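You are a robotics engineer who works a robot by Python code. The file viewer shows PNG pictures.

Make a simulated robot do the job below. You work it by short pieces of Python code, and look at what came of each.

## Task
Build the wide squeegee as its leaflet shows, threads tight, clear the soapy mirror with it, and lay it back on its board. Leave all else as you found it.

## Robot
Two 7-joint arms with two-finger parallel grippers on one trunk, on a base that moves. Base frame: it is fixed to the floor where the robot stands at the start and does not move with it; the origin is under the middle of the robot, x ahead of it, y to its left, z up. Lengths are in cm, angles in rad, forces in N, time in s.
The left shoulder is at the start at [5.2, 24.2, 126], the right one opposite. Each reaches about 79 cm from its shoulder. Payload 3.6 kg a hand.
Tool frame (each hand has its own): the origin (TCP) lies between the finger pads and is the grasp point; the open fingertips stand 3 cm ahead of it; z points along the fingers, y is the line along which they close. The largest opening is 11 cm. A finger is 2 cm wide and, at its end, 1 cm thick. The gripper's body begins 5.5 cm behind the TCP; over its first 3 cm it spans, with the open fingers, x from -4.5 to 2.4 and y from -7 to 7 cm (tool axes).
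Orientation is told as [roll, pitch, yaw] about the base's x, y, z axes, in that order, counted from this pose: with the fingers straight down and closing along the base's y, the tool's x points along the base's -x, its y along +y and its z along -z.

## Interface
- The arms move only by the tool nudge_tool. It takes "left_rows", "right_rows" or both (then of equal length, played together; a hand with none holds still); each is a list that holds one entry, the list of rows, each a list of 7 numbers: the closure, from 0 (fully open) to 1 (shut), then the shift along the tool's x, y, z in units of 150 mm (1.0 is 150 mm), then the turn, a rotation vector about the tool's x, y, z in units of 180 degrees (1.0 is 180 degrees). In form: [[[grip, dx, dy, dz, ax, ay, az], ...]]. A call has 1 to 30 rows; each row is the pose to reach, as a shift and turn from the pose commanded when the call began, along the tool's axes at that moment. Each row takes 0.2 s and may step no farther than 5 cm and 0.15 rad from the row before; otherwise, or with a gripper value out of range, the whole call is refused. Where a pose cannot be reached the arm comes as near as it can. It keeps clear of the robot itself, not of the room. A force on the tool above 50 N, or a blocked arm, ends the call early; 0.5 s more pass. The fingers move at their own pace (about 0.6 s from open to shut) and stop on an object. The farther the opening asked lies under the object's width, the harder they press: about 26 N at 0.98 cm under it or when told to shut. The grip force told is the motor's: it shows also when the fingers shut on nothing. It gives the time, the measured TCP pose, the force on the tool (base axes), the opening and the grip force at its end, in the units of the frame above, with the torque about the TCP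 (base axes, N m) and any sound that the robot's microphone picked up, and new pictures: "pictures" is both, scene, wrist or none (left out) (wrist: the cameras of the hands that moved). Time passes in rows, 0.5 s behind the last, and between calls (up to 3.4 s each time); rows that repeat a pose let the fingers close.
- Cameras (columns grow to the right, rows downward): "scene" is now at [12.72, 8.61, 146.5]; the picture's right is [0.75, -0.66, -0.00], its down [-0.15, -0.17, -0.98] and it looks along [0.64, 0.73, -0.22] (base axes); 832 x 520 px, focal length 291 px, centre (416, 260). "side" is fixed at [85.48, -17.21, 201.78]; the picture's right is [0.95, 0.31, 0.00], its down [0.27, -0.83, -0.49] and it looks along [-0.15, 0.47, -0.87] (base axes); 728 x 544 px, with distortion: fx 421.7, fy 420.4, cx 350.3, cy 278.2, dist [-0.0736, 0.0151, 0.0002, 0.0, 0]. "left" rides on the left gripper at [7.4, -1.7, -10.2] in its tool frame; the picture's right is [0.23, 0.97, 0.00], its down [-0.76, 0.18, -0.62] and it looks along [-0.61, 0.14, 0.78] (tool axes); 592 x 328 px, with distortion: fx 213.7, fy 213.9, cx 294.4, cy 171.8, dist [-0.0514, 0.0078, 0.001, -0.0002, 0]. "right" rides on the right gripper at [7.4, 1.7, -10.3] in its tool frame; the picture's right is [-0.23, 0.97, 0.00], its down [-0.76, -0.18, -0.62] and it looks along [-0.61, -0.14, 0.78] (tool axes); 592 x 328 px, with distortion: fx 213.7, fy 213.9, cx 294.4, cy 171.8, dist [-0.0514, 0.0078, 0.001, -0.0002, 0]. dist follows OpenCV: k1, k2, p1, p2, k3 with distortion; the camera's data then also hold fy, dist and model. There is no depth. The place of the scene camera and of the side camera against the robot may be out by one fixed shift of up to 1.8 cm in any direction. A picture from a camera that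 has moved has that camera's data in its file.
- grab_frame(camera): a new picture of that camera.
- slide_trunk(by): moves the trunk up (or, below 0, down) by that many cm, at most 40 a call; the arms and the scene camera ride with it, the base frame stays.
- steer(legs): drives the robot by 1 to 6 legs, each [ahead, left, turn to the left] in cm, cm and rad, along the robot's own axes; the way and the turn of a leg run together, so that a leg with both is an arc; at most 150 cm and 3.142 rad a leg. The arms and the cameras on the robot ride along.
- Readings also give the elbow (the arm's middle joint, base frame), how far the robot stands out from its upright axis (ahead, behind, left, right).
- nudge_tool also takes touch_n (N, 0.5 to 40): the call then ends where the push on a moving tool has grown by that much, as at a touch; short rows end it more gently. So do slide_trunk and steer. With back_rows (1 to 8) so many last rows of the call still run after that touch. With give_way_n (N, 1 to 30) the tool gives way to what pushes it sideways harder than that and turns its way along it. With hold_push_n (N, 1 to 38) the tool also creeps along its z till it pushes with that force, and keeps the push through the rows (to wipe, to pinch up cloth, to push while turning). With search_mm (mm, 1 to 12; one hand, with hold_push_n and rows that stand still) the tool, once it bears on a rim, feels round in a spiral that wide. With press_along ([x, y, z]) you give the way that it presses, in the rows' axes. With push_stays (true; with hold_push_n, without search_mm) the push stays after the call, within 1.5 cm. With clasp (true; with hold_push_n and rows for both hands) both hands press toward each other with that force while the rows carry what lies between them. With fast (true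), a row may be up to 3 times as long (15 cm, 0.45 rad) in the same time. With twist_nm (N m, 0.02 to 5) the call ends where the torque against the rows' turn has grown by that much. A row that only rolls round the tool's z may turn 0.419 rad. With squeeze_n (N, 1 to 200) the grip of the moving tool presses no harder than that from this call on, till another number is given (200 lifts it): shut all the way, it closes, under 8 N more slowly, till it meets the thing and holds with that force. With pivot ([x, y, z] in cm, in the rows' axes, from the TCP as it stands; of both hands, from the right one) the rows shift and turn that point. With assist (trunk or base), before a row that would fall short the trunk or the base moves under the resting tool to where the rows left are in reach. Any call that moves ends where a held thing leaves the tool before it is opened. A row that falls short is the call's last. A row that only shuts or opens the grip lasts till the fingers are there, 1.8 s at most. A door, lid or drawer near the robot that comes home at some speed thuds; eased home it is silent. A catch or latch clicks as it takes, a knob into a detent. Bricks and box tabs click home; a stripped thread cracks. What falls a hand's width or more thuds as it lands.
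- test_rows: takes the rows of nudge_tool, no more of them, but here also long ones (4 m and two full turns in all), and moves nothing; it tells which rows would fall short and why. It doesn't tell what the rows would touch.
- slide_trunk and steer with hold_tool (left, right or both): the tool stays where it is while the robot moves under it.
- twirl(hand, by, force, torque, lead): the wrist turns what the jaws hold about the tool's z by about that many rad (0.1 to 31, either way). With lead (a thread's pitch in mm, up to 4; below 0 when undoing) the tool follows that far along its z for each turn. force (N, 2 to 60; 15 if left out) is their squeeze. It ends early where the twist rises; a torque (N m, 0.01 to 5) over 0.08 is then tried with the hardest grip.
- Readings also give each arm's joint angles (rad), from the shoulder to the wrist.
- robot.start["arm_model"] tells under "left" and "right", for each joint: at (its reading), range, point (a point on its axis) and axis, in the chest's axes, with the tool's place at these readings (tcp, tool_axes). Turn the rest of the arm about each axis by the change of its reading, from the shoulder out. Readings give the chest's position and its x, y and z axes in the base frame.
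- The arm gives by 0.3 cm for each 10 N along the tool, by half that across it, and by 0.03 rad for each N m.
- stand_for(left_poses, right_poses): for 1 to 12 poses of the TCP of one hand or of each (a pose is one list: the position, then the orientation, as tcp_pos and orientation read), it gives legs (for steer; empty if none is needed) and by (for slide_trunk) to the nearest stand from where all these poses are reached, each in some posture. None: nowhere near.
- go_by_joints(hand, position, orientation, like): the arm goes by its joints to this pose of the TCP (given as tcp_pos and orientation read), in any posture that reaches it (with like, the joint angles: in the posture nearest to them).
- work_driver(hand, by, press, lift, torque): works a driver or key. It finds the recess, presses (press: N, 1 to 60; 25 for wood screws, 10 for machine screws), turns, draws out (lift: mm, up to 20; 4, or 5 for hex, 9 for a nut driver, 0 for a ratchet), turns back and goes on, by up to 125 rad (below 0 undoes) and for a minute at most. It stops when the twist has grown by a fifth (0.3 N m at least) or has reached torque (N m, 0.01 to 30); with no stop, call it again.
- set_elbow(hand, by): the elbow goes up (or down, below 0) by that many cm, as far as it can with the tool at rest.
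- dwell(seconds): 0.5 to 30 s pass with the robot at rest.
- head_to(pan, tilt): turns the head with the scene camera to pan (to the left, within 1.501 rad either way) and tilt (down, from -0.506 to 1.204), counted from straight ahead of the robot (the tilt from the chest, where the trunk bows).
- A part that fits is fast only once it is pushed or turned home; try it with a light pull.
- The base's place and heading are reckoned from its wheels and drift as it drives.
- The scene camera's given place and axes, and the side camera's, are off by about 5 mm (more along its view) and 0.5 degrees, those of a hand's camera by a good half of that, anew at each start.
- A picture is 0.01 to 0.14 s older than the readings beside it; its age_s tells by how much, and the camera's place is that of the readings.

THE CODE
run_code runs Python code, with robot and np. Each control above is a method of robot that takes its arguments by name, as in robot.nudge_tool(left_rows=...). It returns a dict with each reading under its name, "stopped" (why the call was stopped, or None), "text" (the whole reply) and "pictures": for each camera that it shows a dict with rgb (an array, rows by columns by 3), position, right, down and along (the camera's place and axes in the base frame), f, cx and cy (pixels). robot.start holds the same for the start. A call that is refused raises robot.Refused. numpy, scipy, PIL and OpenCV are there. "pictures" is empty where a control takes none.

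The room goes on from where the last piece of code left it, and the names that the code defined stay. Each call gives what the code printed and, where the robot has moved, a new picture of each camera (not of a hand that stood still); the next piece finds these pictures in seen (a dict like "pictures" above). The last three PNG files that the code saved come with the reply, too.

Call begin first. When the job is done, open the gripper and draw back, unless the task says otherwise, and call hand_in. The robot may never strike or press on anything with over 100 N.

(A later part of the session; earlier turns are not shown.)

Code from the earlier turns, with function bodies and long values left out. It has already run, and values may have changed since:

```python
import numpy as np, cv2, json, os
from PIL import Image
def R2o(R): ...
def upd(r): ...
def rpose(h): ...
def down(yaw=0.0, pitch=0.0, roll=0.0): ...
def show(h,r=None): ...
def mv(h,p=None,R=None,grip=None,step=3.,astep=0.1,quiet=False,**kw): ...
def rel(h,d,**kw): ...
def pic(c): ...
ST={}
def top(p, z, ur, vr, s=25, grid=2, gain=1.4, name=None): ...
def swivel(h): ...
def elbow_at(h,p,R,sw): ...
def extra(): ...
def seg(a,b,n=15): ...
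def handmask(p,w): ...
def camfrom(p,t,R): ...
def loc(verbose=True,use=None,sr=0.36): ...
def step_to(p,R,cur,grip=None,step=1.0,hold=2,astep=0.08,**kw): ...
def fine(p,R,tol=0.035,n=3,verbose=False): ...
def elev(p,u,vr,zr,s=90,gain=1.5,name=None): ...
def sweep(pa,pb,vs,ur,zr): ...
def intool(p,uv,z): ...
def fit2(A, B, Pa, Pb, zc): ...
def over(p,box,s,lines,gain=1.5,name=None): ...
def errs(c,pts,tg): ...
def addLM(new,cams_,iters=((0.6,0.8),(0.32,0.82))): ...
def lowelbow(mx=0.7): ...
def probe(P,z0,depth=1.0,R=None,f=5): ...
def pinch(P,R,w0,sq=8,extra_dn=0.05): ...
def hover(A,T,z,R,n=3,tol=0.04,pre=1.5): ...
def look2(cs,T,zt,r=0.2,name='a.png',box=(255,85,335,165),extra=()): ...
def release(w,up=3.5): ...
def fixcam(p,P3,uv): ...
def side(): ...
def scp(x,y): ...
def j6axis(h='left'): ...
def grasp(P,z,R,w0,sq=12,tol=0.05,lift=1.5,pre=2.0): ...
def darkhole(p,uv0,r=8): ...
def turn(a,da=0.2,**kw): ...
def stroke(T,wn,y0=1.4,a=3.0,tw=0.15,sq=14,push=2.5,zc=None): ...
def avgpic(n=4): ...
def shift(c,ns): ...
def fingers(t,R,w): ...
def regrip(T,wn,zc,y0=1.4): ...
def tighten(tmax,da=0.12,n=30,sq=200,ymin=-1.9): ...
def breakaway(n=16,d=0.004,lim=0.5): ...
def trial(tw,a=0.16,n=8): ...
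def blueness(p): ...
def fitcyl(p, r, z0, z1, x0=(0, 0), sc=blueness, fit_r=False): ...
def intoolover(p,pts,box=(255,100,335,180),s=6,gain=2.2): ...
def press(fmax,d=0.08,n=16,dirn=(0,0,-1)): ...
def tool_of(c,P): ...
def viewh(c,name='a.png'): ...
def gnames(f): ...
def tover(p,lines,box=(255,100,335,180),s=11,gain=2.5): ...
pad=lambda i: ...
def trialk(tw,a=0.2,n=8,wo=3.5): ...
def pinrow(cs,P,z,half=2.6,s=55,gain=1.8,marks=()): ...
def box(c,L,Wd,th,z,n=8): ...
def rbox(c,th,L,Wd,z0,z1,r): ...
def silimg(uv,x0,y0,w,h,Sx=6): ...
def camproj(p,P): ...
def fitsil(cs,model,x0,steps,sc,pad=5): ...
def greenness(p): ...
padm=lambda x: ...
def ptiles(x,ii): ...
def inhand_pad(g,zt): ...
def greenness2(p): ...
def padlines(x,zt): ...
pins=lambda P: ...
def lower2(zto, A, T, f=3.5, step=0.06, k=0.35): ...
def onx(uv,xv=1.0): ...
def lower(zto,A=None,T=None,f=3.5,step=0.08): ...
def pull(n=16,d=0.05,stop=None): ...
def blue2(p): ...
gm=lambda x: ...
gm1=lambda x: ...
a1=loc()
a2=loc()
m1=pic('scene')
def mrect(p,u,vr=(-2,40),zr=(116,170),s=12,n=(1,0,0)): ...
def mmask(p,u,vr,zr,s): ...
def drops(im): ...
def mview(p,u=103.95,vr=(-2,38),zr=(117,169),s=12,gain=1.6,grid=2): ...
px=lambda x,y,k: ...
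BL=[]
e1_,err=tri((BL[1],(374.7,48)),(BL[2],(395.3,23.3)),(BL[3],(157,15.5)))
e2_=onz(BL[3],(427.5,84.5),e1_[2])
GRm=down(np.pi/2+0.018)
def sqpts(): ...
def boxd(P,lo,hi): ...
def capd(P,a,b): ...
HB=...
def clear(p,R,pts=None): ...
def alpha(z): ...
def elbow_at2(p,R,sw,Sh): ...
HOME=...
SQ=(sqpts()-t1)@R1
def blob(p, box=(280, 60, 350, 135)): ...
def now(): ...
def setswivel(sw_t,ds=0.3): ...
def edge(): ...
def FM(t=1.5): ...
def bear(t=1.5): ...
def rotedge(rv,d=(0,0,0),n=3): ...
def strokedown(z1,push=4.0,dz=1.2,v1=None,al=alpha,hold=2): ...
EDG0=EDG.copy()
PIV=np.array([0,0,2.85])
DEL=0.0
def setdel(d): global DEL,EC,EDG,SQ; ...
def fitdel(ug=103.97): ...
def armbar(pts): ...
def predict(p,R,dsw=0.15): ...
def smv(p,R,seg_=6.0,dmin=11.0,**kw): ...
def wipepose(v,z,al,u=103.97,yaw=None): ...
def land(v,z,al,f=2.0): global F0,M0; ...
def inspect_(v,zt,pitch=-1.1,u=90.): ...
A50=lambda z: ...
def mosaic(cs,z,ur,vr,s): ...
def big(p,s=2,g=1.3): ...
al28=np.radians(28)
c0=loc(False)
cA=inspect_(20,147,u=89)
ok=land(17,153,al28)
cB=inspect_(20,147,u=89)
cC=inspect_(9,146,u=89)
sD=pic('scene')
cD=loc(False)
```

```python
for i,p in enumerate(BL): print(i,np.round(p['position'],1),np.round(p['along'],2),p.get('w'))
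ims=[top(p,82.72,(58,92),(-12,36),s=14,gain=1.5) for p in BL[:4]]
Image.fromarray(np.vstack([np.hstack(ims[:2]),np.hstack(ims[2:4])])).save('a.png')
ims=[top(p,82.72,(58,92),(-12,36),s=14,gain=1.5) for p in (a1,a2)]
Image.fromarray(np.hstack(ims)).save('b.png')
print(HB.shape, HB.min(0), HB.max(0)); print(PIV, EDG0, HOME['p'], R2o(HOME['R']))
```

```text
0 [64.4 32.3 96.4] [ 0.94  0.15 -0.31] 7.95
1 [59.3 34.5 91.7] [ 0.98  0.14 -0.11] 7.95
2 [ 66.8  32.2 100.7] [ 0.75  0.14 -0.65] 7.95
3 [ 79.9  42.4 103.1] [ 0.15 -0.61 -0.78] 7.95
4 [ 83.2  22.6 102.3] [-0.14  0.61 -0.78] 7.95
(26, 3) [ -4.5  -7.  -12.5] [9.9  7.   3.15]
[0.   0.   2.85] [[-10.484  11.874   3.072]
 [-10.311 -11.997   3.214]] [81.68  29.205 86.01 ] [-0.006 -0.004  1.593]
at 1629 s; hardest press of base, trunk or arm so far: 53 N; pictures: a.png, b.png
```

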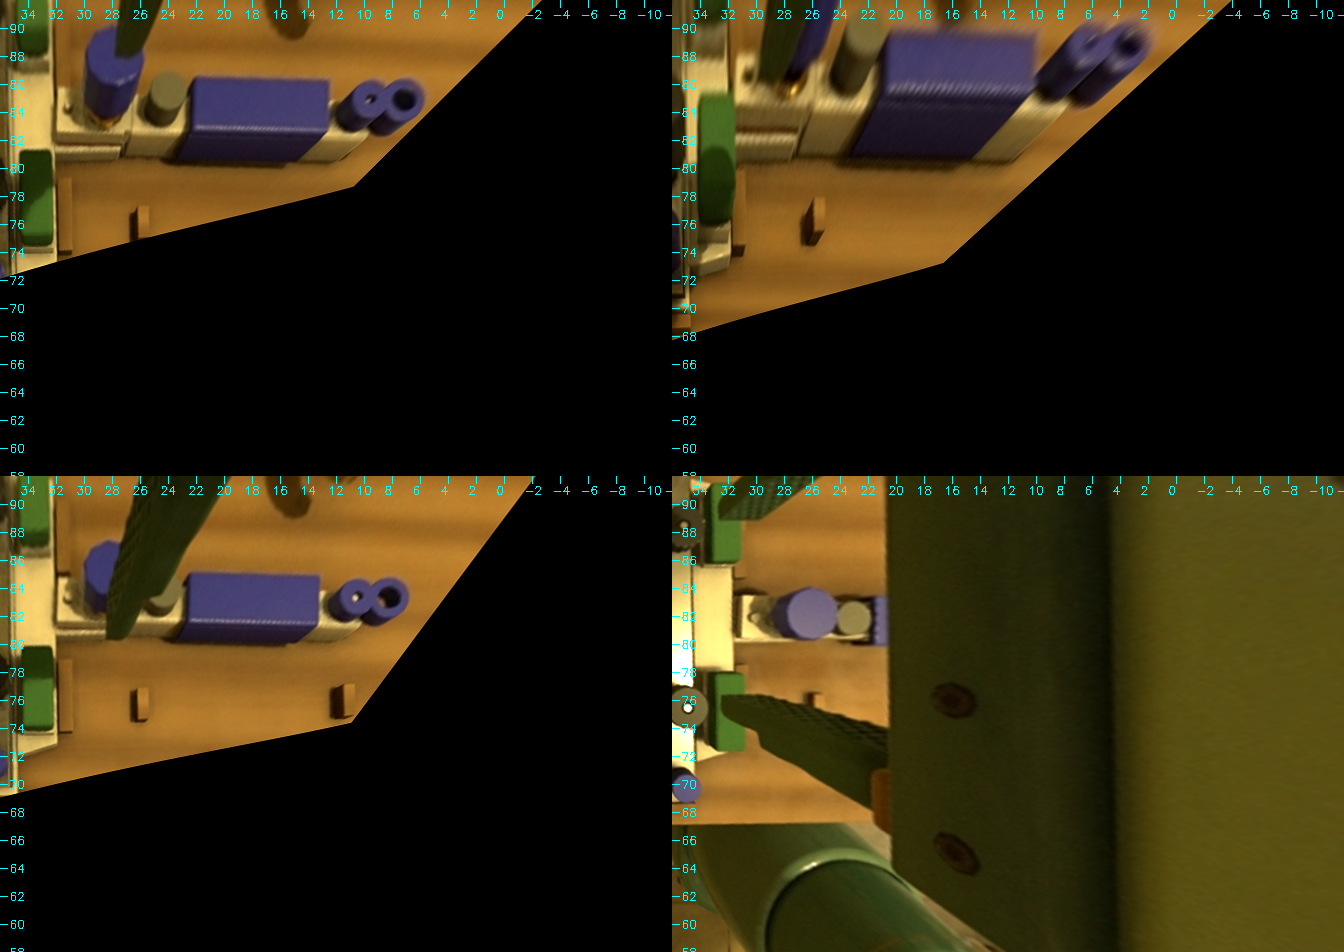

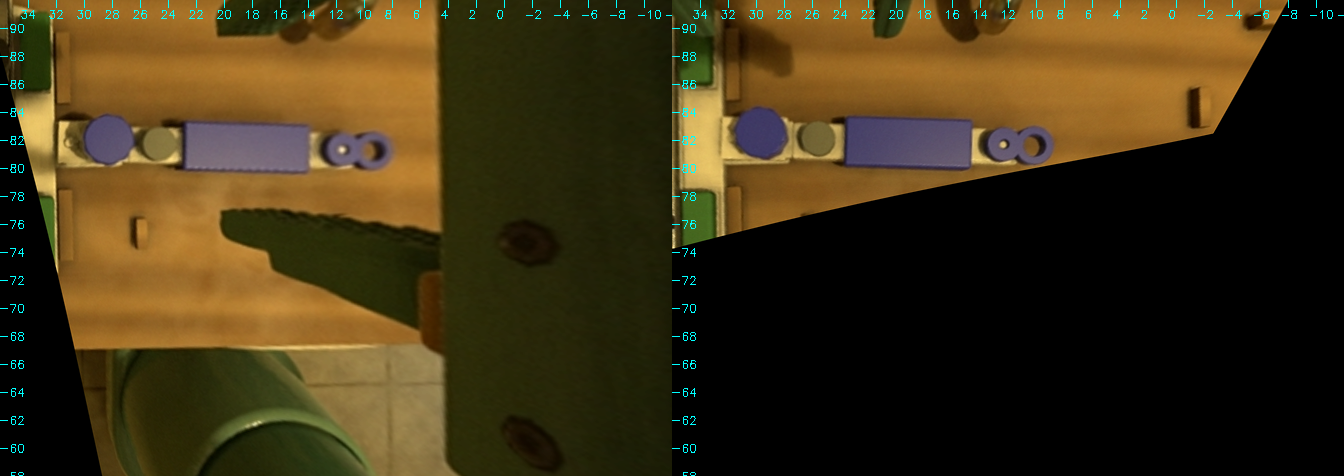

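```python
from scipy.spatial.transform import Rotation as Rot
# squeegee frame S: origin on knob axis at board level, x forward, y left, z up
K0=np.array([81.7,28.9,82.72]); ph0=np.pi/2+0.015
def Rz(a): return Rot.from_rotvec([0,0,a]).as_matrix()
RS0=Rz(ph0)
toS=lambda P:(np.array(P,float)-K0)@RS0
print('edge',toS(e1_).round(2),toS(e2_).round(2),'grip ends',toS((81.55,23.7,83.7)).round(2),toS((81.35,15.35,83.7)).round(2),'HOME tcp',toS(HOME['p']).round(2))
def rectpts(x0,x1,y0,y1,d=0.3):
    X,Y=np.meshgrid(np.linspace(x0,x1,int((x1-x0)/d)+2),np.linspace(y0,y1,int((y1-y0)/d)+2)); return np.c_[X.ravel(),Y.ravel()]
FOOT=[(3.0,5.9,-9.4,9.1),(5.8,8.8,-12.4,12.6),(8.7,10.8,-12,12.1),(-17,3,-1.8,2.1),(-1.3,1.6,-3.9,3.9)]  # last: pinching fingers
OBS=np.vstack([rectpts(*b) for b in [(74.4,76.6,25.6,26.4),(74.6,76.9,11.2,12.2),(73.3,75.5,-6.5,-5.5),(73.3,75.5,-13.8,-12.8),(82.8,85.6,-1.8,-0.8),(73.4,78.4,30.8,31.8),(84.2,89.2,30.8,31.8),(68.1,69.1,35,38),(88,95,12.8,15.4),(89.5,91.5,-6.5,-5.5)]])
def footclear(Ku,Kv,ph):
    Q=(OBS-[Ku,Kv])@Rz(ph)[:2,:2]; d=9
    for x0,x1,y0,y1 in FOOT:
        dx=np.maximum(x0-Q[:,0],Q[:,0]-x1); dy=np.maximum(y0-Q[:,1],Q[:,1]-y1)
        d=min(d,np.where((dx<0)&(dy<0),np.maximum(dx,dy),np.hypot(np.maximum(dx,0),np.maximum(dy,0))).min())
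    return d
def edge_u(v): return np.interp(v,[-1,3,12.5,22,26],[67.3,67.0,66.2,67.0,67.3])
def handclear(Ku,Kv,ph,th,sg):
    T=np.array([Ku,Kv])+Rz(ph)[:2,:2]@[-sg,0.045*sg]; a=ph+th; z=np.array([np.cos(a),np.sin(a)]); x=np.array([-z[1],z[0]])
    P=np.array([T+z*zz+x*xx for zz,xx in [(3.15,1),(3.15,-1),(-5.5,2.4),(-5.5,-4.5),(-8.5,-4.5),(-19,-5),(-19,5),(-9,9.5)]])
    return (edge_u(P[:,1])-P[:,0]).min()
res=[]
for ph in np.radians(np.arange(-40,41,5)):
  for Ku in np.arange(69,76,0.5):
    for Kv in np.arange(-4,30,1.):
        f=footclear(Ku,Kv,ph)
        if f<0.35: continue
        for sg in (10.,):
            hc=handclear(Ku,Kv,ph,np.radians(45),sg); com=Ku+1.8*np.cos(ph)-67.4
            res.append((round(min(hc,2*f),2),round(hc,2),round(f,2),round(com,1),Ku,Kv,round(np.degrees(ph)),sg))
res.sort(reverse=True)
for r in res[:25]: print([float(x) for x in r])
```

```text
edge [10.72 11.95  0.19] [ 10.72 -11.93   0.19] grip ends [-5.2   0.23  0.98] [-13.54   0.55   0.98] HOME tcp [0.31 0.02 3.29]
[-0.61, -0.61, 0.6, 8.9, 74.5, 18.0, 0.0, 10.0]
[-0.69, -0.69, 0.6, 8.9, 74.5, 17.0, 0.0, 10.0]
[-1.1, -1.1, 0.6, 9.4, 75.0, 17.0, 5.0, 10.0]
[-1.11, -1.11, 0.45, 9.4, 75.0, 18.0, 0.0, 10.0]
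[-1.19, -1.19, 0.9, 9.4, 75.0, 17.0, 0.0, 10.0]
[-1.25, -1.25, 0.51, 9.4, 75.0, 18.0, -5.0, 10.0]
[-1.34, -1.34, 0.6, 9.4, 75.0, 17.0, -5.0, 10.0]
[-1.6, -1.6, 0.8, 9.9, 75.5, 17.0, 5.0, 10.0]
[-1.69, -1.69, 0.9, 9.9, 75.5, 17.0, 0.0, 10.0]
[-1.75, -1.75, 0.91, 9.9, 75.5, 18.0, -5.0, 10.0]
[-1.84, -1.84, 0.78, 9.9, 75.5, 17.0, -5.0, 10.0]
[-1.95, -1.95, 0.44, 9.9, 75.5, 18.0, -10.0, 10.0]
[-2.04, -2.04, 0.61, 9.9, 75.5, 17.0, -10.0, 10.0]
at 1629 s; hardest press of base, trunk or arm so far: 53 N; pictures: none, as the robot has not moved
```

```python
setdel(0.19)
upd(robot.head_to(pan=0.55,tilt=1.05))
smv((86,12,136),down(0,-0.9))
smv((86,20.5,130),down(0,-0.6)); print(now())
smv((82,20.5,126),down(0.2,-0.2)); print(now())
smv((80,23,124),down(0.9)); print(now())
smv((78,27,124),GRm); print(now())
```

```text
t=1632.7 left room p=[ 85.988  12.147 135.77 ] o=[-0.002 -0.901 -0.003] F=[-0.553  0.44  -3.5  ] M=[0.004 0.125 0.01 ] w=3.14 gf=26.1 elbow=[ 51.834  28.53  132.78 ] q=[-0.014, 0.494, 0.124, 2.243, 0.59, -1.78, 1.162] stopped=None
   swivel 0.54 bar 20.0
t=1635.1 left room p=[ 86.037  20.44  130.05 ] o=[-0.002 -0.599  0.007] F=[-0.202 -0.345 -3.2  ] M=[-0.023  0.06  -0.01 ] w=3.14 gf=26.4 elbow=[ 51.445  32.119 134.62 ] q=[-0.105, 0.586, 0.347, 2.058, 0.97, -1.847, 1.051] stopped=None
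   swivel 0.65 bar 17.4
{'shelf': 17.4, 'tap': 26.9, 'lwall': 16.5, 'bar': 17.6, 'glass': 10.0, 'upper': 22.8, 'fore': 12.9, 'elb_v': 32.1, 'elb_bar': 13.2}
t=1637.1 left room p=[ 82.127  20.493 126.   ] o=[ 0.003 -0.204  0.197] F=[-0.229  0.598 -3.4  ] M=[-0.032  0.065 -0.02 ] w=3.14 gf=26.4 elbow=[ 53.391  30.435 134.34 ] q=[-0.009, 0.571, 0.3, 1.925, 1.363, -2.36, 1.501] stopped=None
   swivel 0.60 bar 18.6
{'shelf': 16.5, 'tap': 29.8, 'lwall': 15.2, 'bar': 19.5, 'glass': 11.1, 'upper': 15.3, 'fore': 12.8, 'elb_v': 30.4, 'elb_bar': 14.4}
t=1639.8 left room p=[ 80.178  22.922 123.85 ] o=[-0.004 -0.001  0.9  ] F=[-0.101 -0.173 -3.1  ] M=[-0.035  0.02   0.03 ] w=3.14 gf=26.0 elbow=[ 53.728  33.088 136.27 ] q=[-0.049, 0.672, 0.297, 1.801, 1.611, -2.409, 2.251] stopped=None
   swivel 0.73 bar 16.2
{'shelf': 13.0, 'tap': 27.1, 'lwall': 11.1, 'bar': 19.4, 'glass': 9.0, 'upper': 15.8, 'fore': 11.4, 'elb_v': 33.0, 'elb_bar': 11.4}
t=1642.1 left room p=[ 78.125  26.837 123.91 ] o=[ 0.    -0.008  1.59 ] F=[ 0.684  0.179 -2.6  ] M=[-0.043  0.025  0.   ] w=3.14 gf=25.7 elbow=[ 51.132  35.502 137.08 ] q=[-0.195, 0.698, 0.419, 1.847, 1.628, -2.361, 2.861] stopped=None
   swivel 0.81 bar 14.1
{'shelf': 13.5, 'tap': 26.6, 'lwall': 12.2, 'bar': 18.9, 'glass': 13.6, 'upper': 11.5, 'fore': 8.6, 'elb_v': 35.7, 'elb_bar': 9.2}
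at 1642 s; hardest press of base, trunk or arm so far: 53 N; pictures: scene, left, side
```

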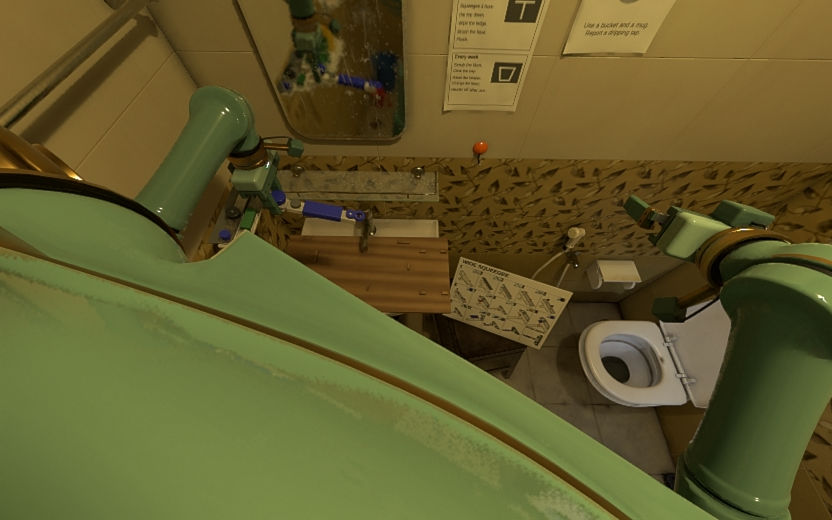

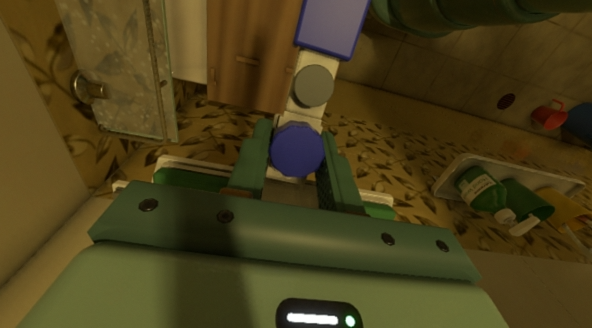

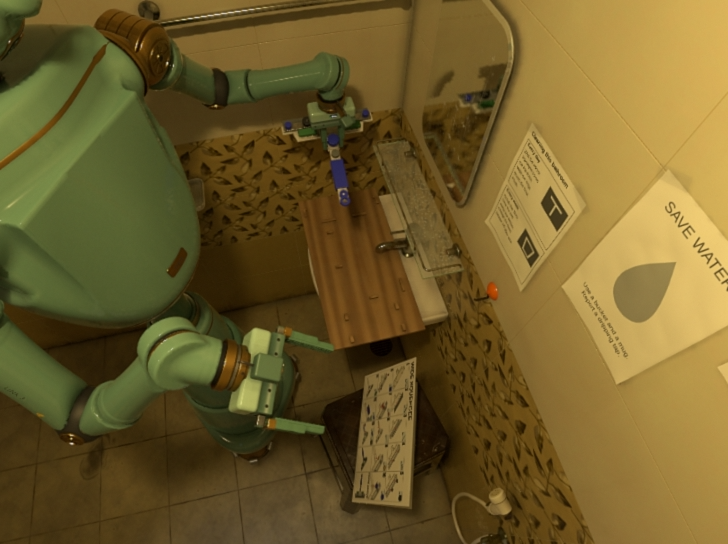

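```python
upd(robot.set_elbow(hand='left',by=-3))
smv((76.5,26,124),GRm)
for d in (-10,-10,-8):
    upd(robot.slide_trunk(by=d)); show('left'); print(extra(),now(),'sw %.2f'%swivel('left'))
    if ST['stopped']: break
print(rpose('right')[0].round(1), ST['chest position'], ST['chest axes'])
```

```text
t=1644.1 left room p=[ 76.445  26.106 123.85 ] o=[ 0.002 -0.002  1.59 ] F=[ 1.324 -0.312 -2.8  ] M=[-0.019 -0.012  0.03 ] w=3.14 gf=25.6 elbow=[ 49.613  33.146 134.88 ] q=[-0.188, 0.59, 0.476, 1.92, 1.656, -2.52, 2.927] stopped=None
   swivel 0.69 bar 16.4
t=1645.8 left room p=[ 76.343  25.992 115.63 ] o=[ 0.002 -0.002  1.59 ] F=[-1.44  -0.084 -3.6  ] M=[-0.067  0.004 -0.01 ] w=3.14 gf=26.4 elbow=[ 53.671  42.881 140.08 ] q=[-0.492, 1.131, 0.223, 1.906, 1.621, -1.71, 2.843] stopped=the arm was blocked (no touch is felt but through what it carries); the commanded pose is now the measured one
   >> the left forearm leant on something, up to 16 N | stopped: the arm was blocked (no touch is felt but through what it carries); the commanded pose is now the measured one
the left forearm leant on something, up to 16 N | stopped: the arm was blocked (no touch is felt but through what it carries); the commanded pose is now the measured one {'shelf': 7.0, 'tap': 21.4, 'lwall': 13.1, 'bar': 26.3, 'glass': 15.4, 'upper': 19.9, 'fore': 12.7, 'elb_v': 42.9, 'elb_bar': 3.9} sw 1.44
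[ 61.7 -40.8 131.7] [26.68, 11.47, 152.66] [[0.9999, 0.0108, -0.0039], [-0.0108, 0.9999, -0.0002], [0.0039, 0.0002, 1.0]]
at 1646 s; hardest press of base, trunk or arm so far: 53 N; pictures: scene, right, left, side
```

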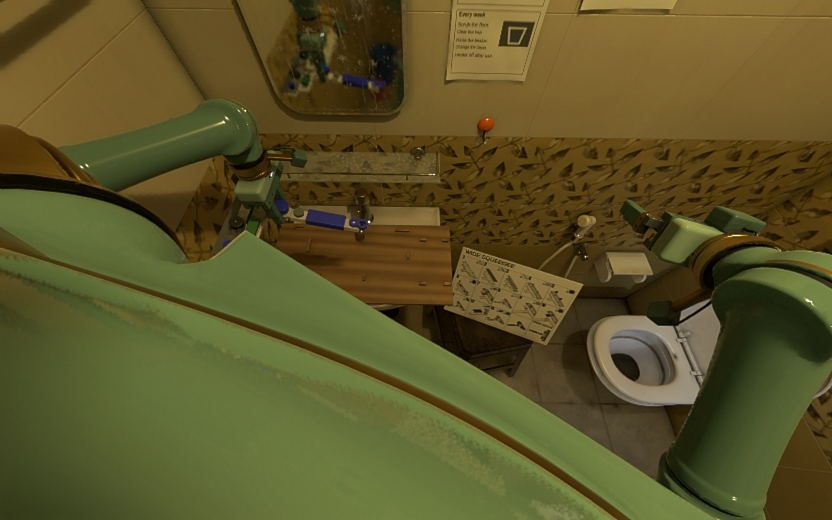

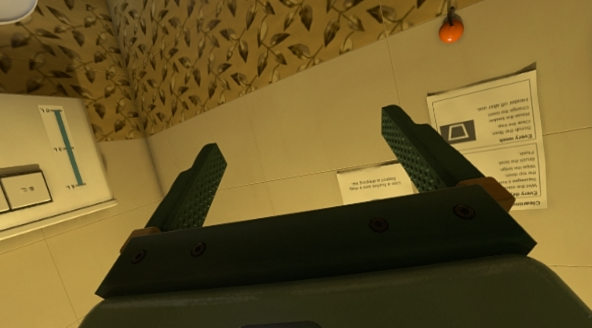

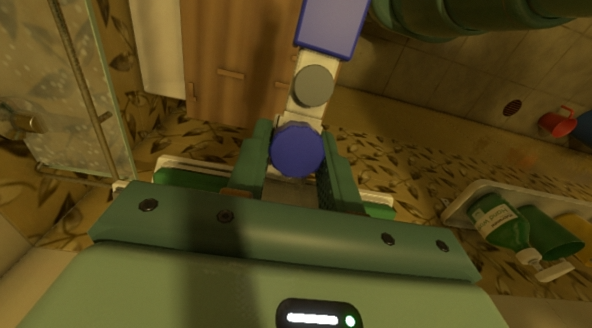

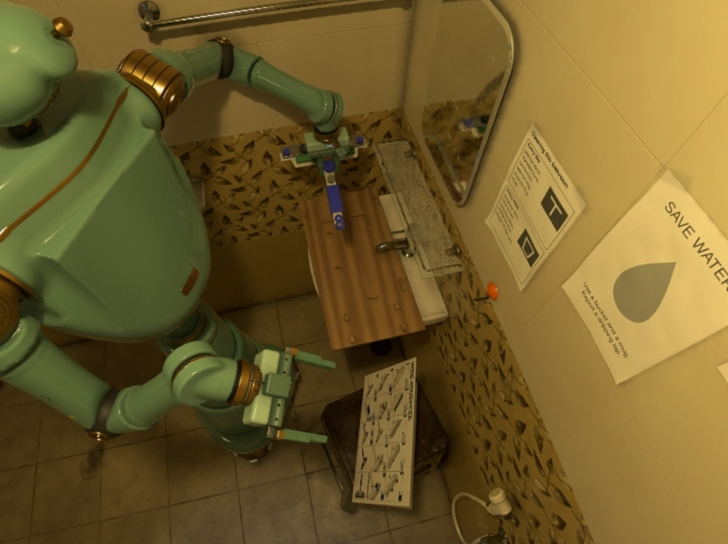

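```python
upd(robot.set_elbow(hand='left',by=-8)); show('left'); print(extra(),'sw %.2f'%swivel('left'))
lowelbow(0.85); show('left'); print('sw %.2f'%swivel('left'),now())
for p,R in [((76,16,116),down(1.2)),((75,6,116),down(0.8))]:
    pts,q,e=predict(p,R); print(q.round(2),pts[3].round(1),clear(np.array(p,float),R,pts),[elbow_at('left',p,R,s).round(1).tolist() for s in (1.0,1.5)])
```

```text
t=1646.7 left room p=[ 76.349  26.    115.63 ] o=[ 0.002 -0.002  1.59 ] F=[-0.375 -0.244 -4.1  ] M=[-0.046 -0.019 -0.01 ] w=3.14 gf=26.5 elbow=[ 50.698  39.291 132.66 ] q=[-0.34, 0.84, 0.342, 1.911, 1.616, -2.108, 2.868] stopped=None
 sw 1.05
t=1647.8 left room p=[ 76.338  26.041 115.59 ] o=[ 0.002 -0.002  1.59 ] F=[-0.098  1.217 -3.7  ] M=[-0.037 -0.024  0.04 ] w=3.14 gf=25.9 elbow=[ 49.424  33.674 127.61 ] q=[-0.202, 0.595, 0.461, 1.909, 1.607, -2.45, 2.882] stopped=None
sw 0.71 {'shelf': 7.0, 'tap': 21.4, 'lwall': 13.0, 'bar': 26.3, 'glass': 15.4, 'upper': 10.6, 'fore': 7.9, 'elb_v': 33.8, 'elb_bar': 18.7}
[-0.06  0.74  0.05  1.98  1.64 -2.33  2.83] [ 54.1  34.1 129.3] {'shelf': 6.5, 'tap': 19.5, 'lwall': 19.6, 'bar': 30.6, 'glass': 13.5, 'upper': 11.8, 'fore': 8.8, 'elb_v': 34.1, 'elb_bar': 16.8} [[55.5, 35.9, 131.6], [60.6, 39.5, 141.3]]
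[ 0.22  0.71 -0.35  1.96  1.63 -2.33  2.71] [ 59.2  29.6 129.4] {'shelf': 6.9, 'tap': 21.5, 'lwall': 27.8, 'bar': 36.8, 'glass': 14.4, 'upper': 12.5, 'fore': 9.3, 'elb_v': 29.6, 'elb_bar': 18.8} [[61.0, 31.0, 131.7], [66.8, 32.9, 141.3]]
at 1648 s; hardest press of base, trunk or arm so far: 53 N; pictures: scene, side
```

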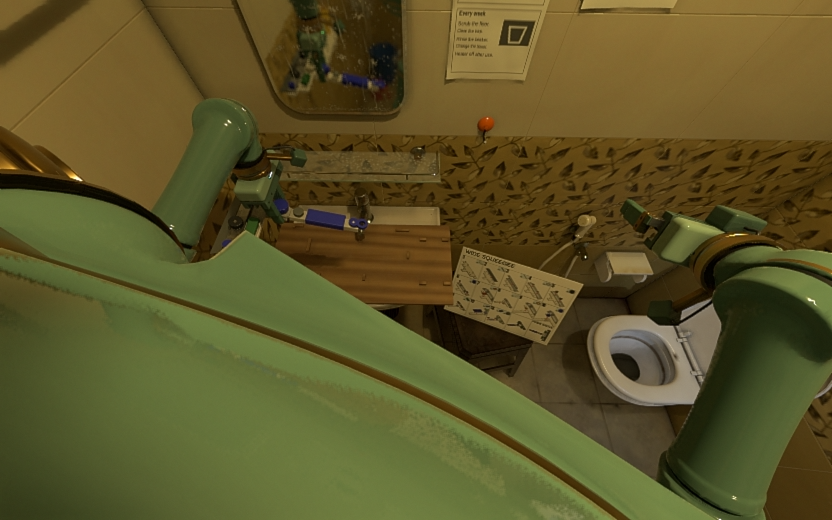

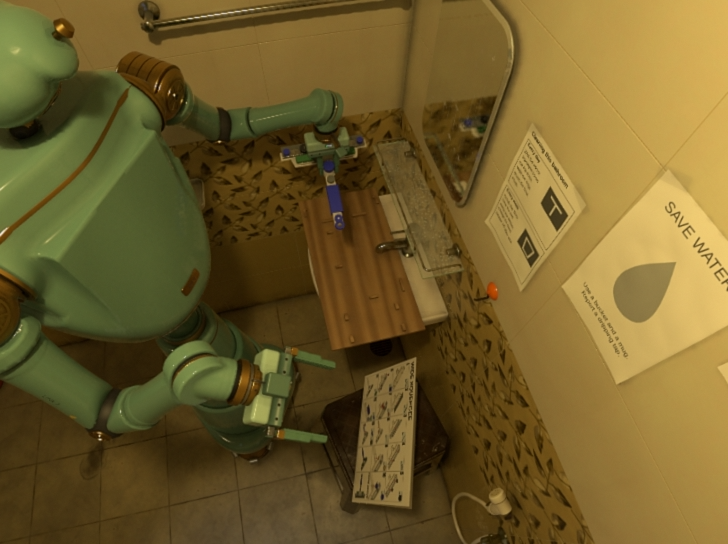

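```python
smv((75,4,116),down(1.1)); print(now(),[elbow_at('left',*rpose('left'),s).round(1).tolist() for s in (0,1.0,1.5)])
def trunk(dz,st=5):
    n=int(np.ceil(abs(dz)/st))
    for i in range(n):
        upd(robot.slide_trunk(by=dz/n,touch_n=8)); p,R=rpose('left'); print(p.round(1),'chest',ST['chest position'][2],'sw %.2f'%swivel('left'),extra(),now())
        if ST['stopped']: raise RuntimeError('stopped')
trunk(-15)
```

```text
t=1651.5 left room p=[ 76.058  19.947 115.62 ] o=[ 0.006 -0.002  1.458] F=[-0.116 -0.396 -3.1  ] M=[-0.037 -0.024 -0.03 ] w=3.14 gf=26.2 elbow=[ 50.152  26.41  124.05 ] q=[-0.037, 0.377, 0.408, 1.965, 1.662, -2.817, 3.005] stopped=None
Traceback (most recent call last):
  File "code205", line 1, in <module>
    smv((75,4,116),down(1.1)); print(now(),[elbow_at('left',*rpose('left'),s).round(1).tolist() for s in (0,1.0,1.5)])
    ~~~^^^^^^^^^^^^^^^^^^^^^^
  File "code187", line 12, in smv
    if k==3 or swivel('left')<0.2: show('left'); raise RuntimeError('arm guard %.1f'%armbar(pts))
                                                 ^^^^^^^^^^^^^^^^^^^^^^^^^^^^^^^^^^^^^^^^^^^^^^^^
RuntimeError: arm guard 6.2
at 1651 s; hardest press of base, trunk or arm so far: 53 N; pictures: scene, left, side
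```

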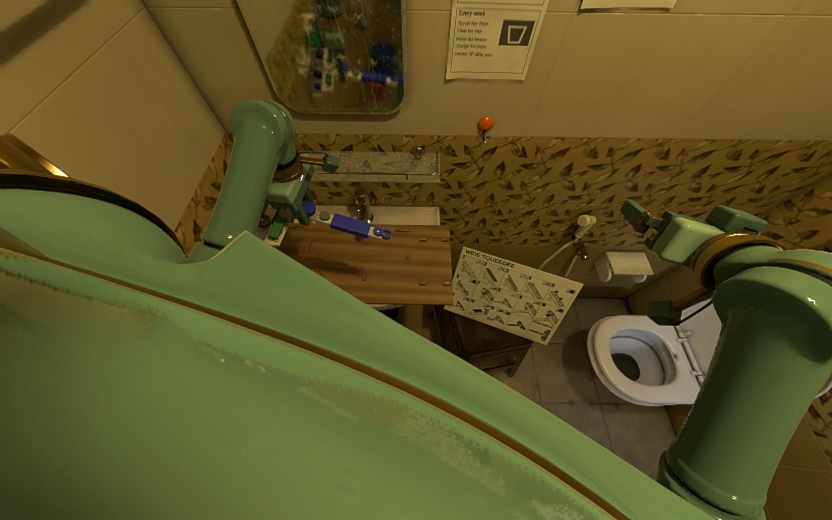

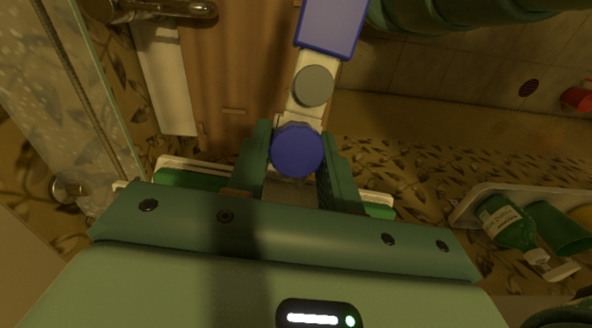

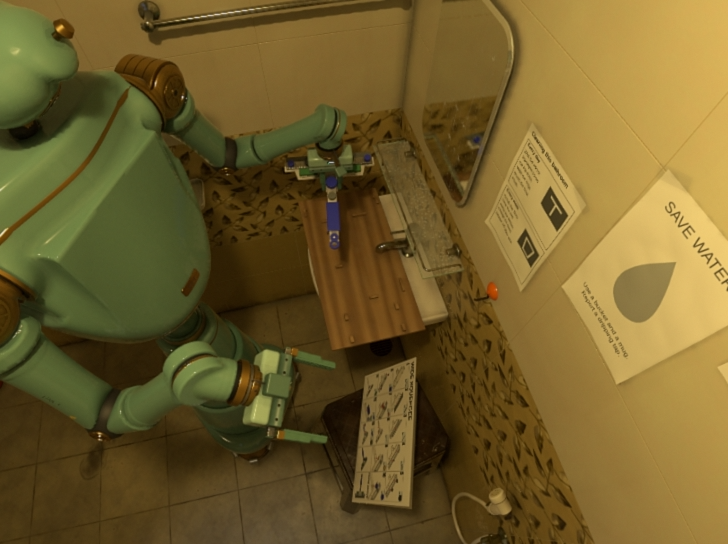

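```python
def trunk(dz,st=5):
    n=int(np.ceil(abs(dz)/st))
    for i in range(n):
        upd(robot.slide_trunk(by=dz/n,touch_n=8)); p,R=rpose('left'); print(p.round(1),'chest',ST['chest position'][2],'sw %.2f'%swivel('left'),extra(),now())
        if ST['stopped']: raise RuntimeError('stopped')
print(now())
smv((76,19,116),down(0.7)); print(now())
upd(robot.set_elbow(hand='left',by=3)); show('left')
smv((75,4,116),down(0.6)); print(now(),[elbow_at('left',*rpose('left'),s).round(1).tolist() for s in (0,1.0,1.5)])
```

```text
{'shelf': 6.7, 'tap': 20.6, 'lwall': 17.9, 'bar': 29.3, 'glass': 14.7, 'upper': 8.9, 'fore': 6.3, 'elb_v': 26.6, 'elb_bar': 25.1}
t=1653.8 left room p=[ 75.942  19.076 115.95 ] o=[-0.007 -0.006  0.697] F=[ 0.36   0.021 -3.7  ] M=[-0.011  0.041  0.   ] w=3.14 gf=25.7 elbow=[ 51.802  33.579 128.03 ] q=[-0.134, 0.654, 0.222, 1.984, 1.625, -2.41, 2.224] stopped=None
   swivel 0.77 bar 20.3
{'shelf': 6.7, 'tap': 19.8, 'lwall': 14.7, 'bar': 27.8, 'glass': 13.8, 'upper': 16.1, 'fore': 11.6, 'elb_v': 33.6, 'elb_bar': 18.2}
t=1654.8 left room p=[ 76.006  19.085 116.06 ] o=[-0.004 -0.004  0.701] F=[-0.937 -0.61  -3.   ] M=[-0.004  0.072  0.04 ] w=3.14 gf=26.0 elbow=[ 53.051  36.521 130.63 ] q=[-0.161, 0.798, 0.136, 1.983, 1.625, -2.234, 2.22] stopped=None
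t=1658.7 left room p=[ 74.816   4.019 115.98 ] o=[ 0.005 -0.004  0.598] F=[ 0.152  0.259 -2.7  ] M=[-0.012  0.019  0.   ] w=3.14 gf=26.1 elbow=[ 59.343  27.399 128.32 ] q=[0.253, 0.635, -0.361, 1.939, 1.635, -2.416, 2.566] stopped=None
   swivel 0.78 bar 22.7
{'shelf': 7.2, 'tap': 22.5, 'lwall': 29.8, 'bar': 38.3, 'glass': 15.4, 'upper': 12.8, 'fore': 9.3, 'elb_v': 27.2, 'elb_bar': 21.1} [[50.7, 13.2, 122.3], [62.1, 29.5, 131.7], [67.9, 31.1, 141.3]]
at 1659 s; hardest press of base, trunk or arm so far: 53 N; pictures: scene, left, side
```

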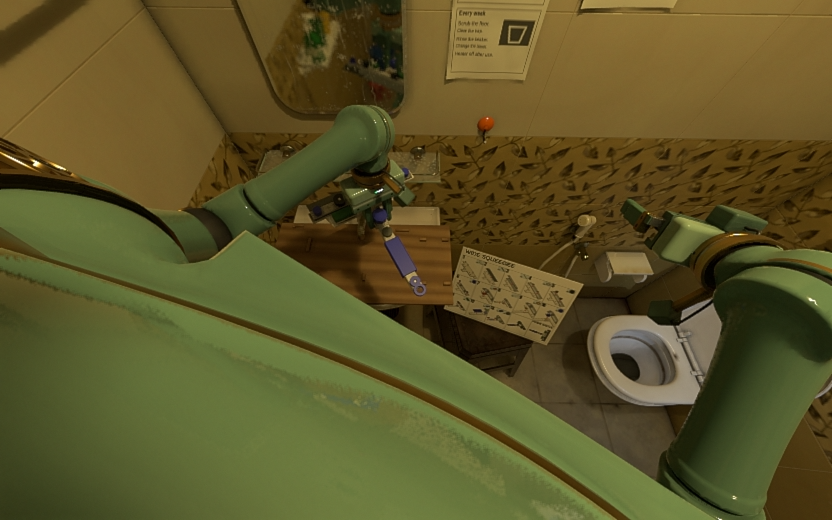

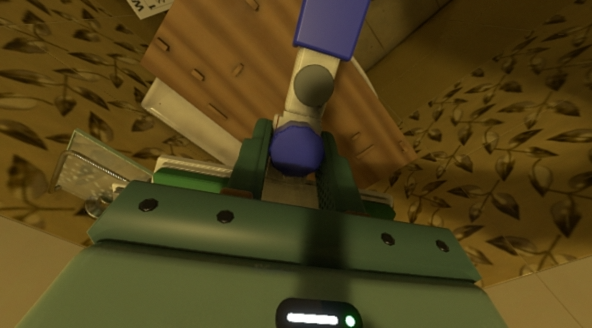

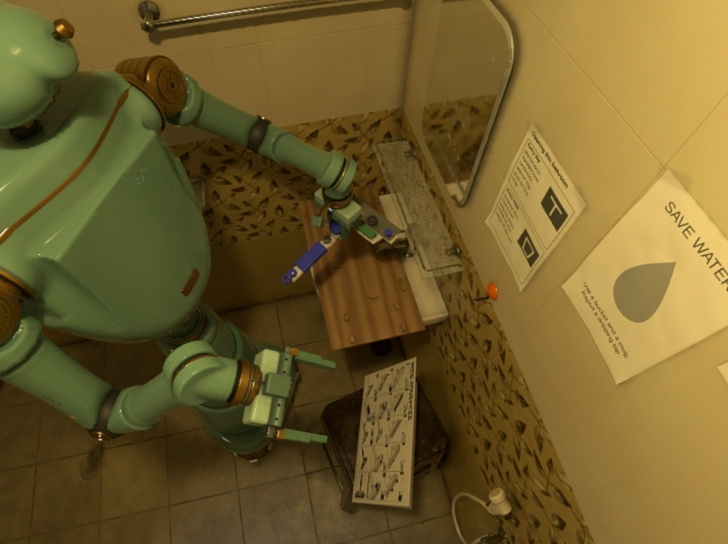

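```python
trunk(-20,5); show('left')
```

```text
[ 75.    4.  111.1] chest 147.5 sw 1.30  {'shelf': 3.8, 'tap': 18.1, 'lwall': 29.9, 'bar': 41.4, 'glass': 15.2, 'upper': 18.1, 'fore': 12.8, 'elb_v': 31.4, 'elb_bar': 15.2}
[ 74.9   4.1 106. ] chest 142.83 sw 1.42  {'shelf': 2.9, 'tap': 14.1, 'lwall': 29.8, 'bar': 44.9, 'glass': 15.2, 'upper': 19.9, 'fore': 12.9, 'elb_v': 31.5, 'elb_bar': 17.2}
[ 75.   4. 101.] chest 137.5 sw 1.47  {'shelf': 5.5, 'tap': 10.9, 'lwall': 29.8, 'bar': 48.7, 'glass': 15.2, 'upper': 20.3, 'fore': 12.7, 'elb_v': 31.5, 'elb_bar': 21.1}
[74.8  4.  96.1] chest 132.8 sw 1.48  {'shelf': 9.3, 'tap': 8.8, 'lwall': 29.8, 'bar': 52.7, 'glass': 15.4, 'upper': 20.5, 'fore': 12.8, 'elb_v': 31.5, 'elb_bar': 25.2}
t=1673.6 left room p=[74.78   4.017 96.07 ] o=[ 0.005 -0.004  0.598] F=[-0.223  0.015 -2.7  ] M=[-0.055  0.044 -0.01 ] w=3.14 gf=25.9 elbow=[ 68.446  31.384 121.14 ] q=[0.853, 1.065, -1.234, 1.998, 1.611, -1.688, 2.541] stopped=None
at 1674 s; hardest press of base, trunk or arm so far: 53 N; pictures: scene, right, left, side
```

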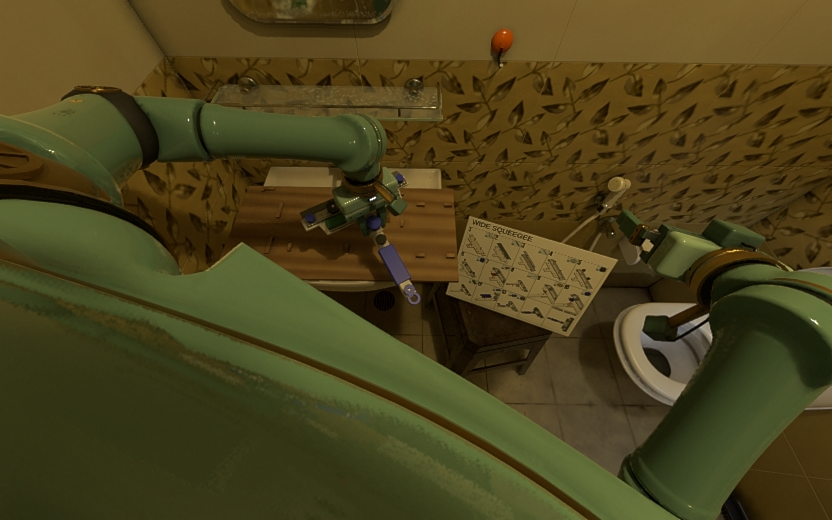

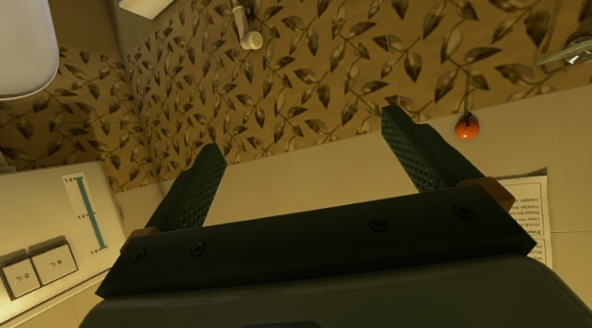

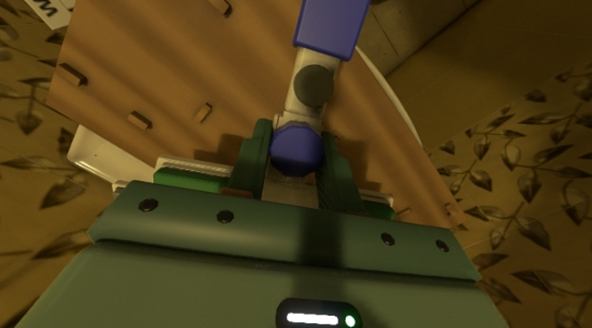

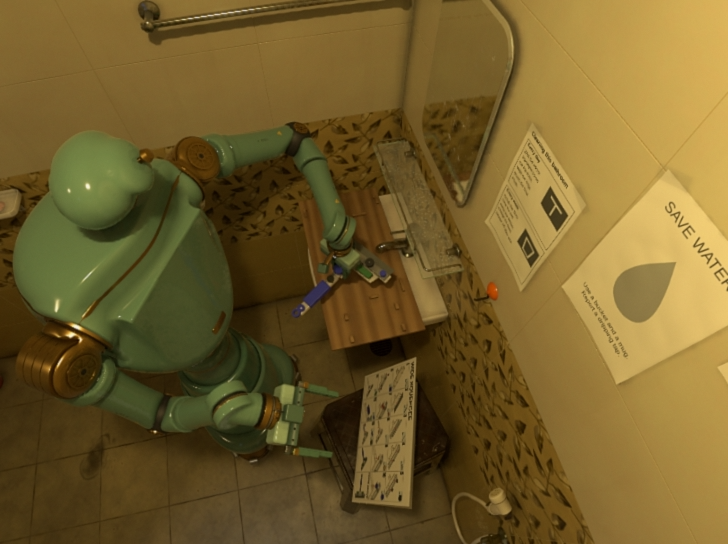

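```python
lowelbow(0.9); show('left')
smv((75,22,96),down(0.6))
def Ry(a): return Rot.from_rotvec([0,a,0]).as_matrix()
def jigpose(shift,d):
    R=HOME['R']@Ry(d); return HOME['p']+HOME['R']@PIV+np.array(shift,float)-R@PIV,R
c=loc(False); print('delta',(61.3-np.mean(blob(c)))/55)
p,R=jigpose((-3,-2,8),DEL-0.03); smv(p,R); print(now())
p,R=jigpose((0,-2,3.5),DEL-0.03); smv(p,R); print(now())
c=loc(); p,R=rpose('left'); P=p+SQ@R.T; print('lowest',P[:,2].min(),'edge',edge().round(2),'handle end',P[-1].round(2))
```

```text
t=1676.4 left room p=[74.758  4.019 96.07 ] o=[ 0.003 -0.002  0.596] F=[ 0.396 -0.116 -3.3  ] M=[-0.055  0.044  0.01 ] w=3.14 gf=26.3 elbow=[ 57.2   24.83 105.64] q=[0.199, 0.515, -0.204, 2.009, 1.684, -2.641, 2.63] stopped=None
t=1681.9 left room p=[75.077 21.97  96.01 ] o=[-0.001 -0.003  0.596] F=[ 0.684  0.179 -2.4  ] M=[-0.031  0.007  0.   ] w=3.14 gf=25.5 elbow=[ 50.352  35.437 109.11 ] q=[-0.26, 0.675, 0.36, 2.056, 1.632, -2.346, 2.037] stopped=None
   swivel 0.86 bar 32.4
delta 0.19333333333333333
t=1685.1 left room p=[78.848 27.596 93.72 ] o=[-0.008  0.156  1.588] F=[ 0.28  -0.512 -2.8  ] M=[-0.017  0.01   0.03 ] w=3.14 gf=25.5 elbow=[ 50.051  34.13  108.33 ] q=[-0.211, 0.621, 0.559, 1.77, 1.609, -2.194, 2.59] stopped=None
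   swivel 0.77 bar 32.6
{'shelf': 7.2, 'tap': 8.3, 'lwall': 11.8, 'bar': 46.6, 'glass': 12.9, 'upper': 14.6, 'fore': 10.7, 'elb_v': 34.4, 'elb_bar': 36.9}
t=1686.5 left room p=[81.659 27.606 89.49 ] o=[-0.006  0.158  1.593] F=[-0.309  0.065 -3.5  ] M=[-0.051 -0.028 -0.04 ] w=3.14 gf=25.8 elbow=[ 52.739  31.697 107.15 ] q=[-0.079, 0.59, 0.489, 1.548, 1.433, -2.054, 2.403] stopped=None
   swivel 0.69 bar 32.7
{'shelf': 5.7, 'tap': 5.3, 'lwall': 11.7, 'bar': 50.8, 'glass': 10.1, 'upper': 17.2, 'fore': 12.3, 'elb_v': 32.0, 'elb_bar': 38.4}
loc (reading only) [81.659 27.606 89.49 ] [-0.006  0.158  1.593]
lowest 85.69715313005331 edge [[69.57 37.37 86.72]
 [93.44 37.75 86.71]] handle end [82.76  7.89 88.18]
at 1687 s; hardest press of base, trunk or arm so far: 53 N; pictures: scene, left, side
```

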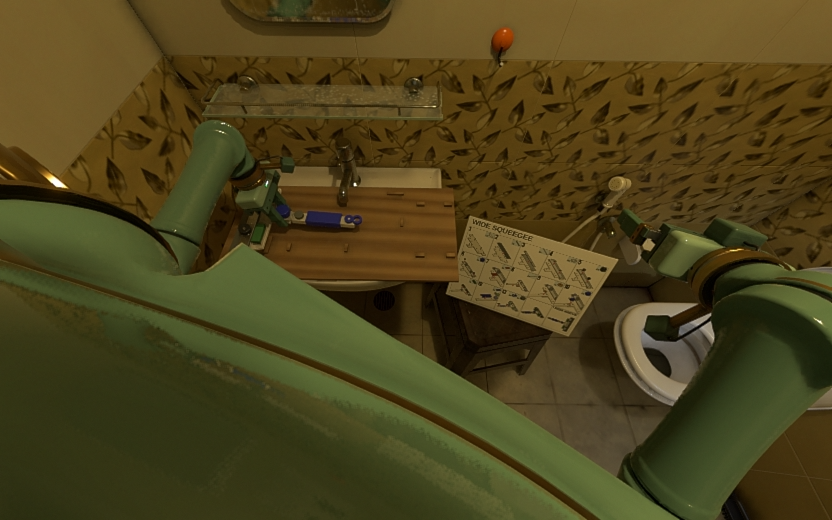

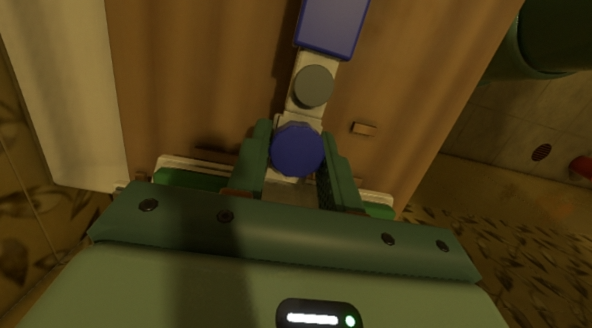

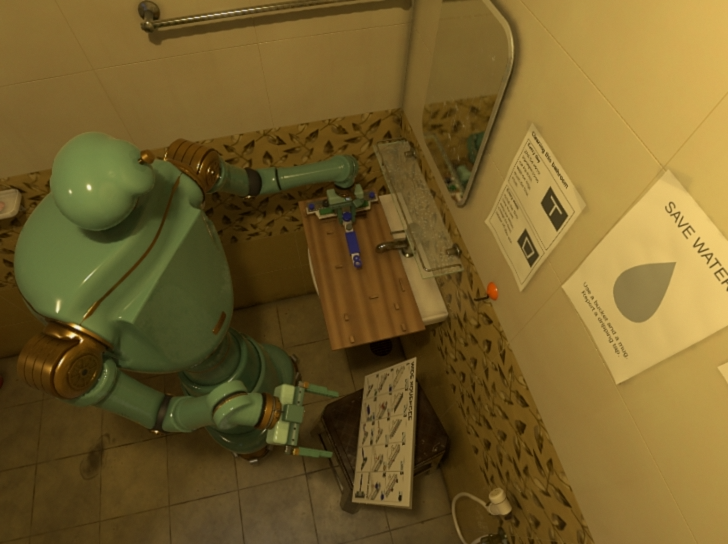

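```python
p,R=jigpose((0,-2,1.6),DEL-0.03); mv('left',p,R,step=0.3,touch_n=3)
F0,M0=FM(1.0); print(F0.round(1),M0.round(2))
r=rel('left',(0,0,-1.6),step=0.07,touch_n=2.0)
F,M=FM(1.0); p,R=rpose('left'); print('dF',(F-F0).round(1),'dM',(M-M0).round(2),'pivot lift',(p+R@PIV-HOME['p']-HOME['R']@PIV).round(2))
c=loc(); Image.fromarray(big(c,2.5,1.6)).save('a.png')
```

```text
t=1688.2 left room p=[81.722 27.754 87.91 ] o=[-0.006  0.158  1.593] F=[ 0.634  0.092 -4.1  ] M=[-0.05  -0.006 -0.02 ] w=3.14 gf=25.9 elbow=[ 52.557  31.248 107.03 ] q=[-0.066, 0.572, 0.478, 1.497, 1.381, -1.995, 2.342] stopped=None
[ 0.1 -1.4 -3.3] [-0.05  0.01  0.02]
t=1694.1 left room p=[81.75  27.703 86.44 ] o=[-0.004  0.156  1.593] F=[ 0.107 -0.411 -2.6  ] M=[-0.197 -0.    -0.02 ] w=3.14 gf=25.6 elbow=[ 52.644  30.525 106.35 ] q=[-0.051, 0.548, 0.478, 1.452, 1.328, -1.955, 2.288] stopped=stopped in row 22 (left hand): the force on the tool changed by as much as was asked; the commanded pose now lies on the row's line, as far along as the tool got
   >> stopped in row 22 (left hand): the force on the tool changed by as much as was asked; the commanded pose now lies on the row's line, as far along as the tool got
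dF [-0.7  2.5  2.3] dM [-0.14 -0.04 -0.06] pivot lift [ 0.08 -1.97  0.46]
loc (reading only) [81.754 27.689 86.44 ] [-0.004  0.156  1.593]
at 1695 s; hardest press of base, trunk or arm so far: 53 N; pictures: scene, left, side, a.png
```

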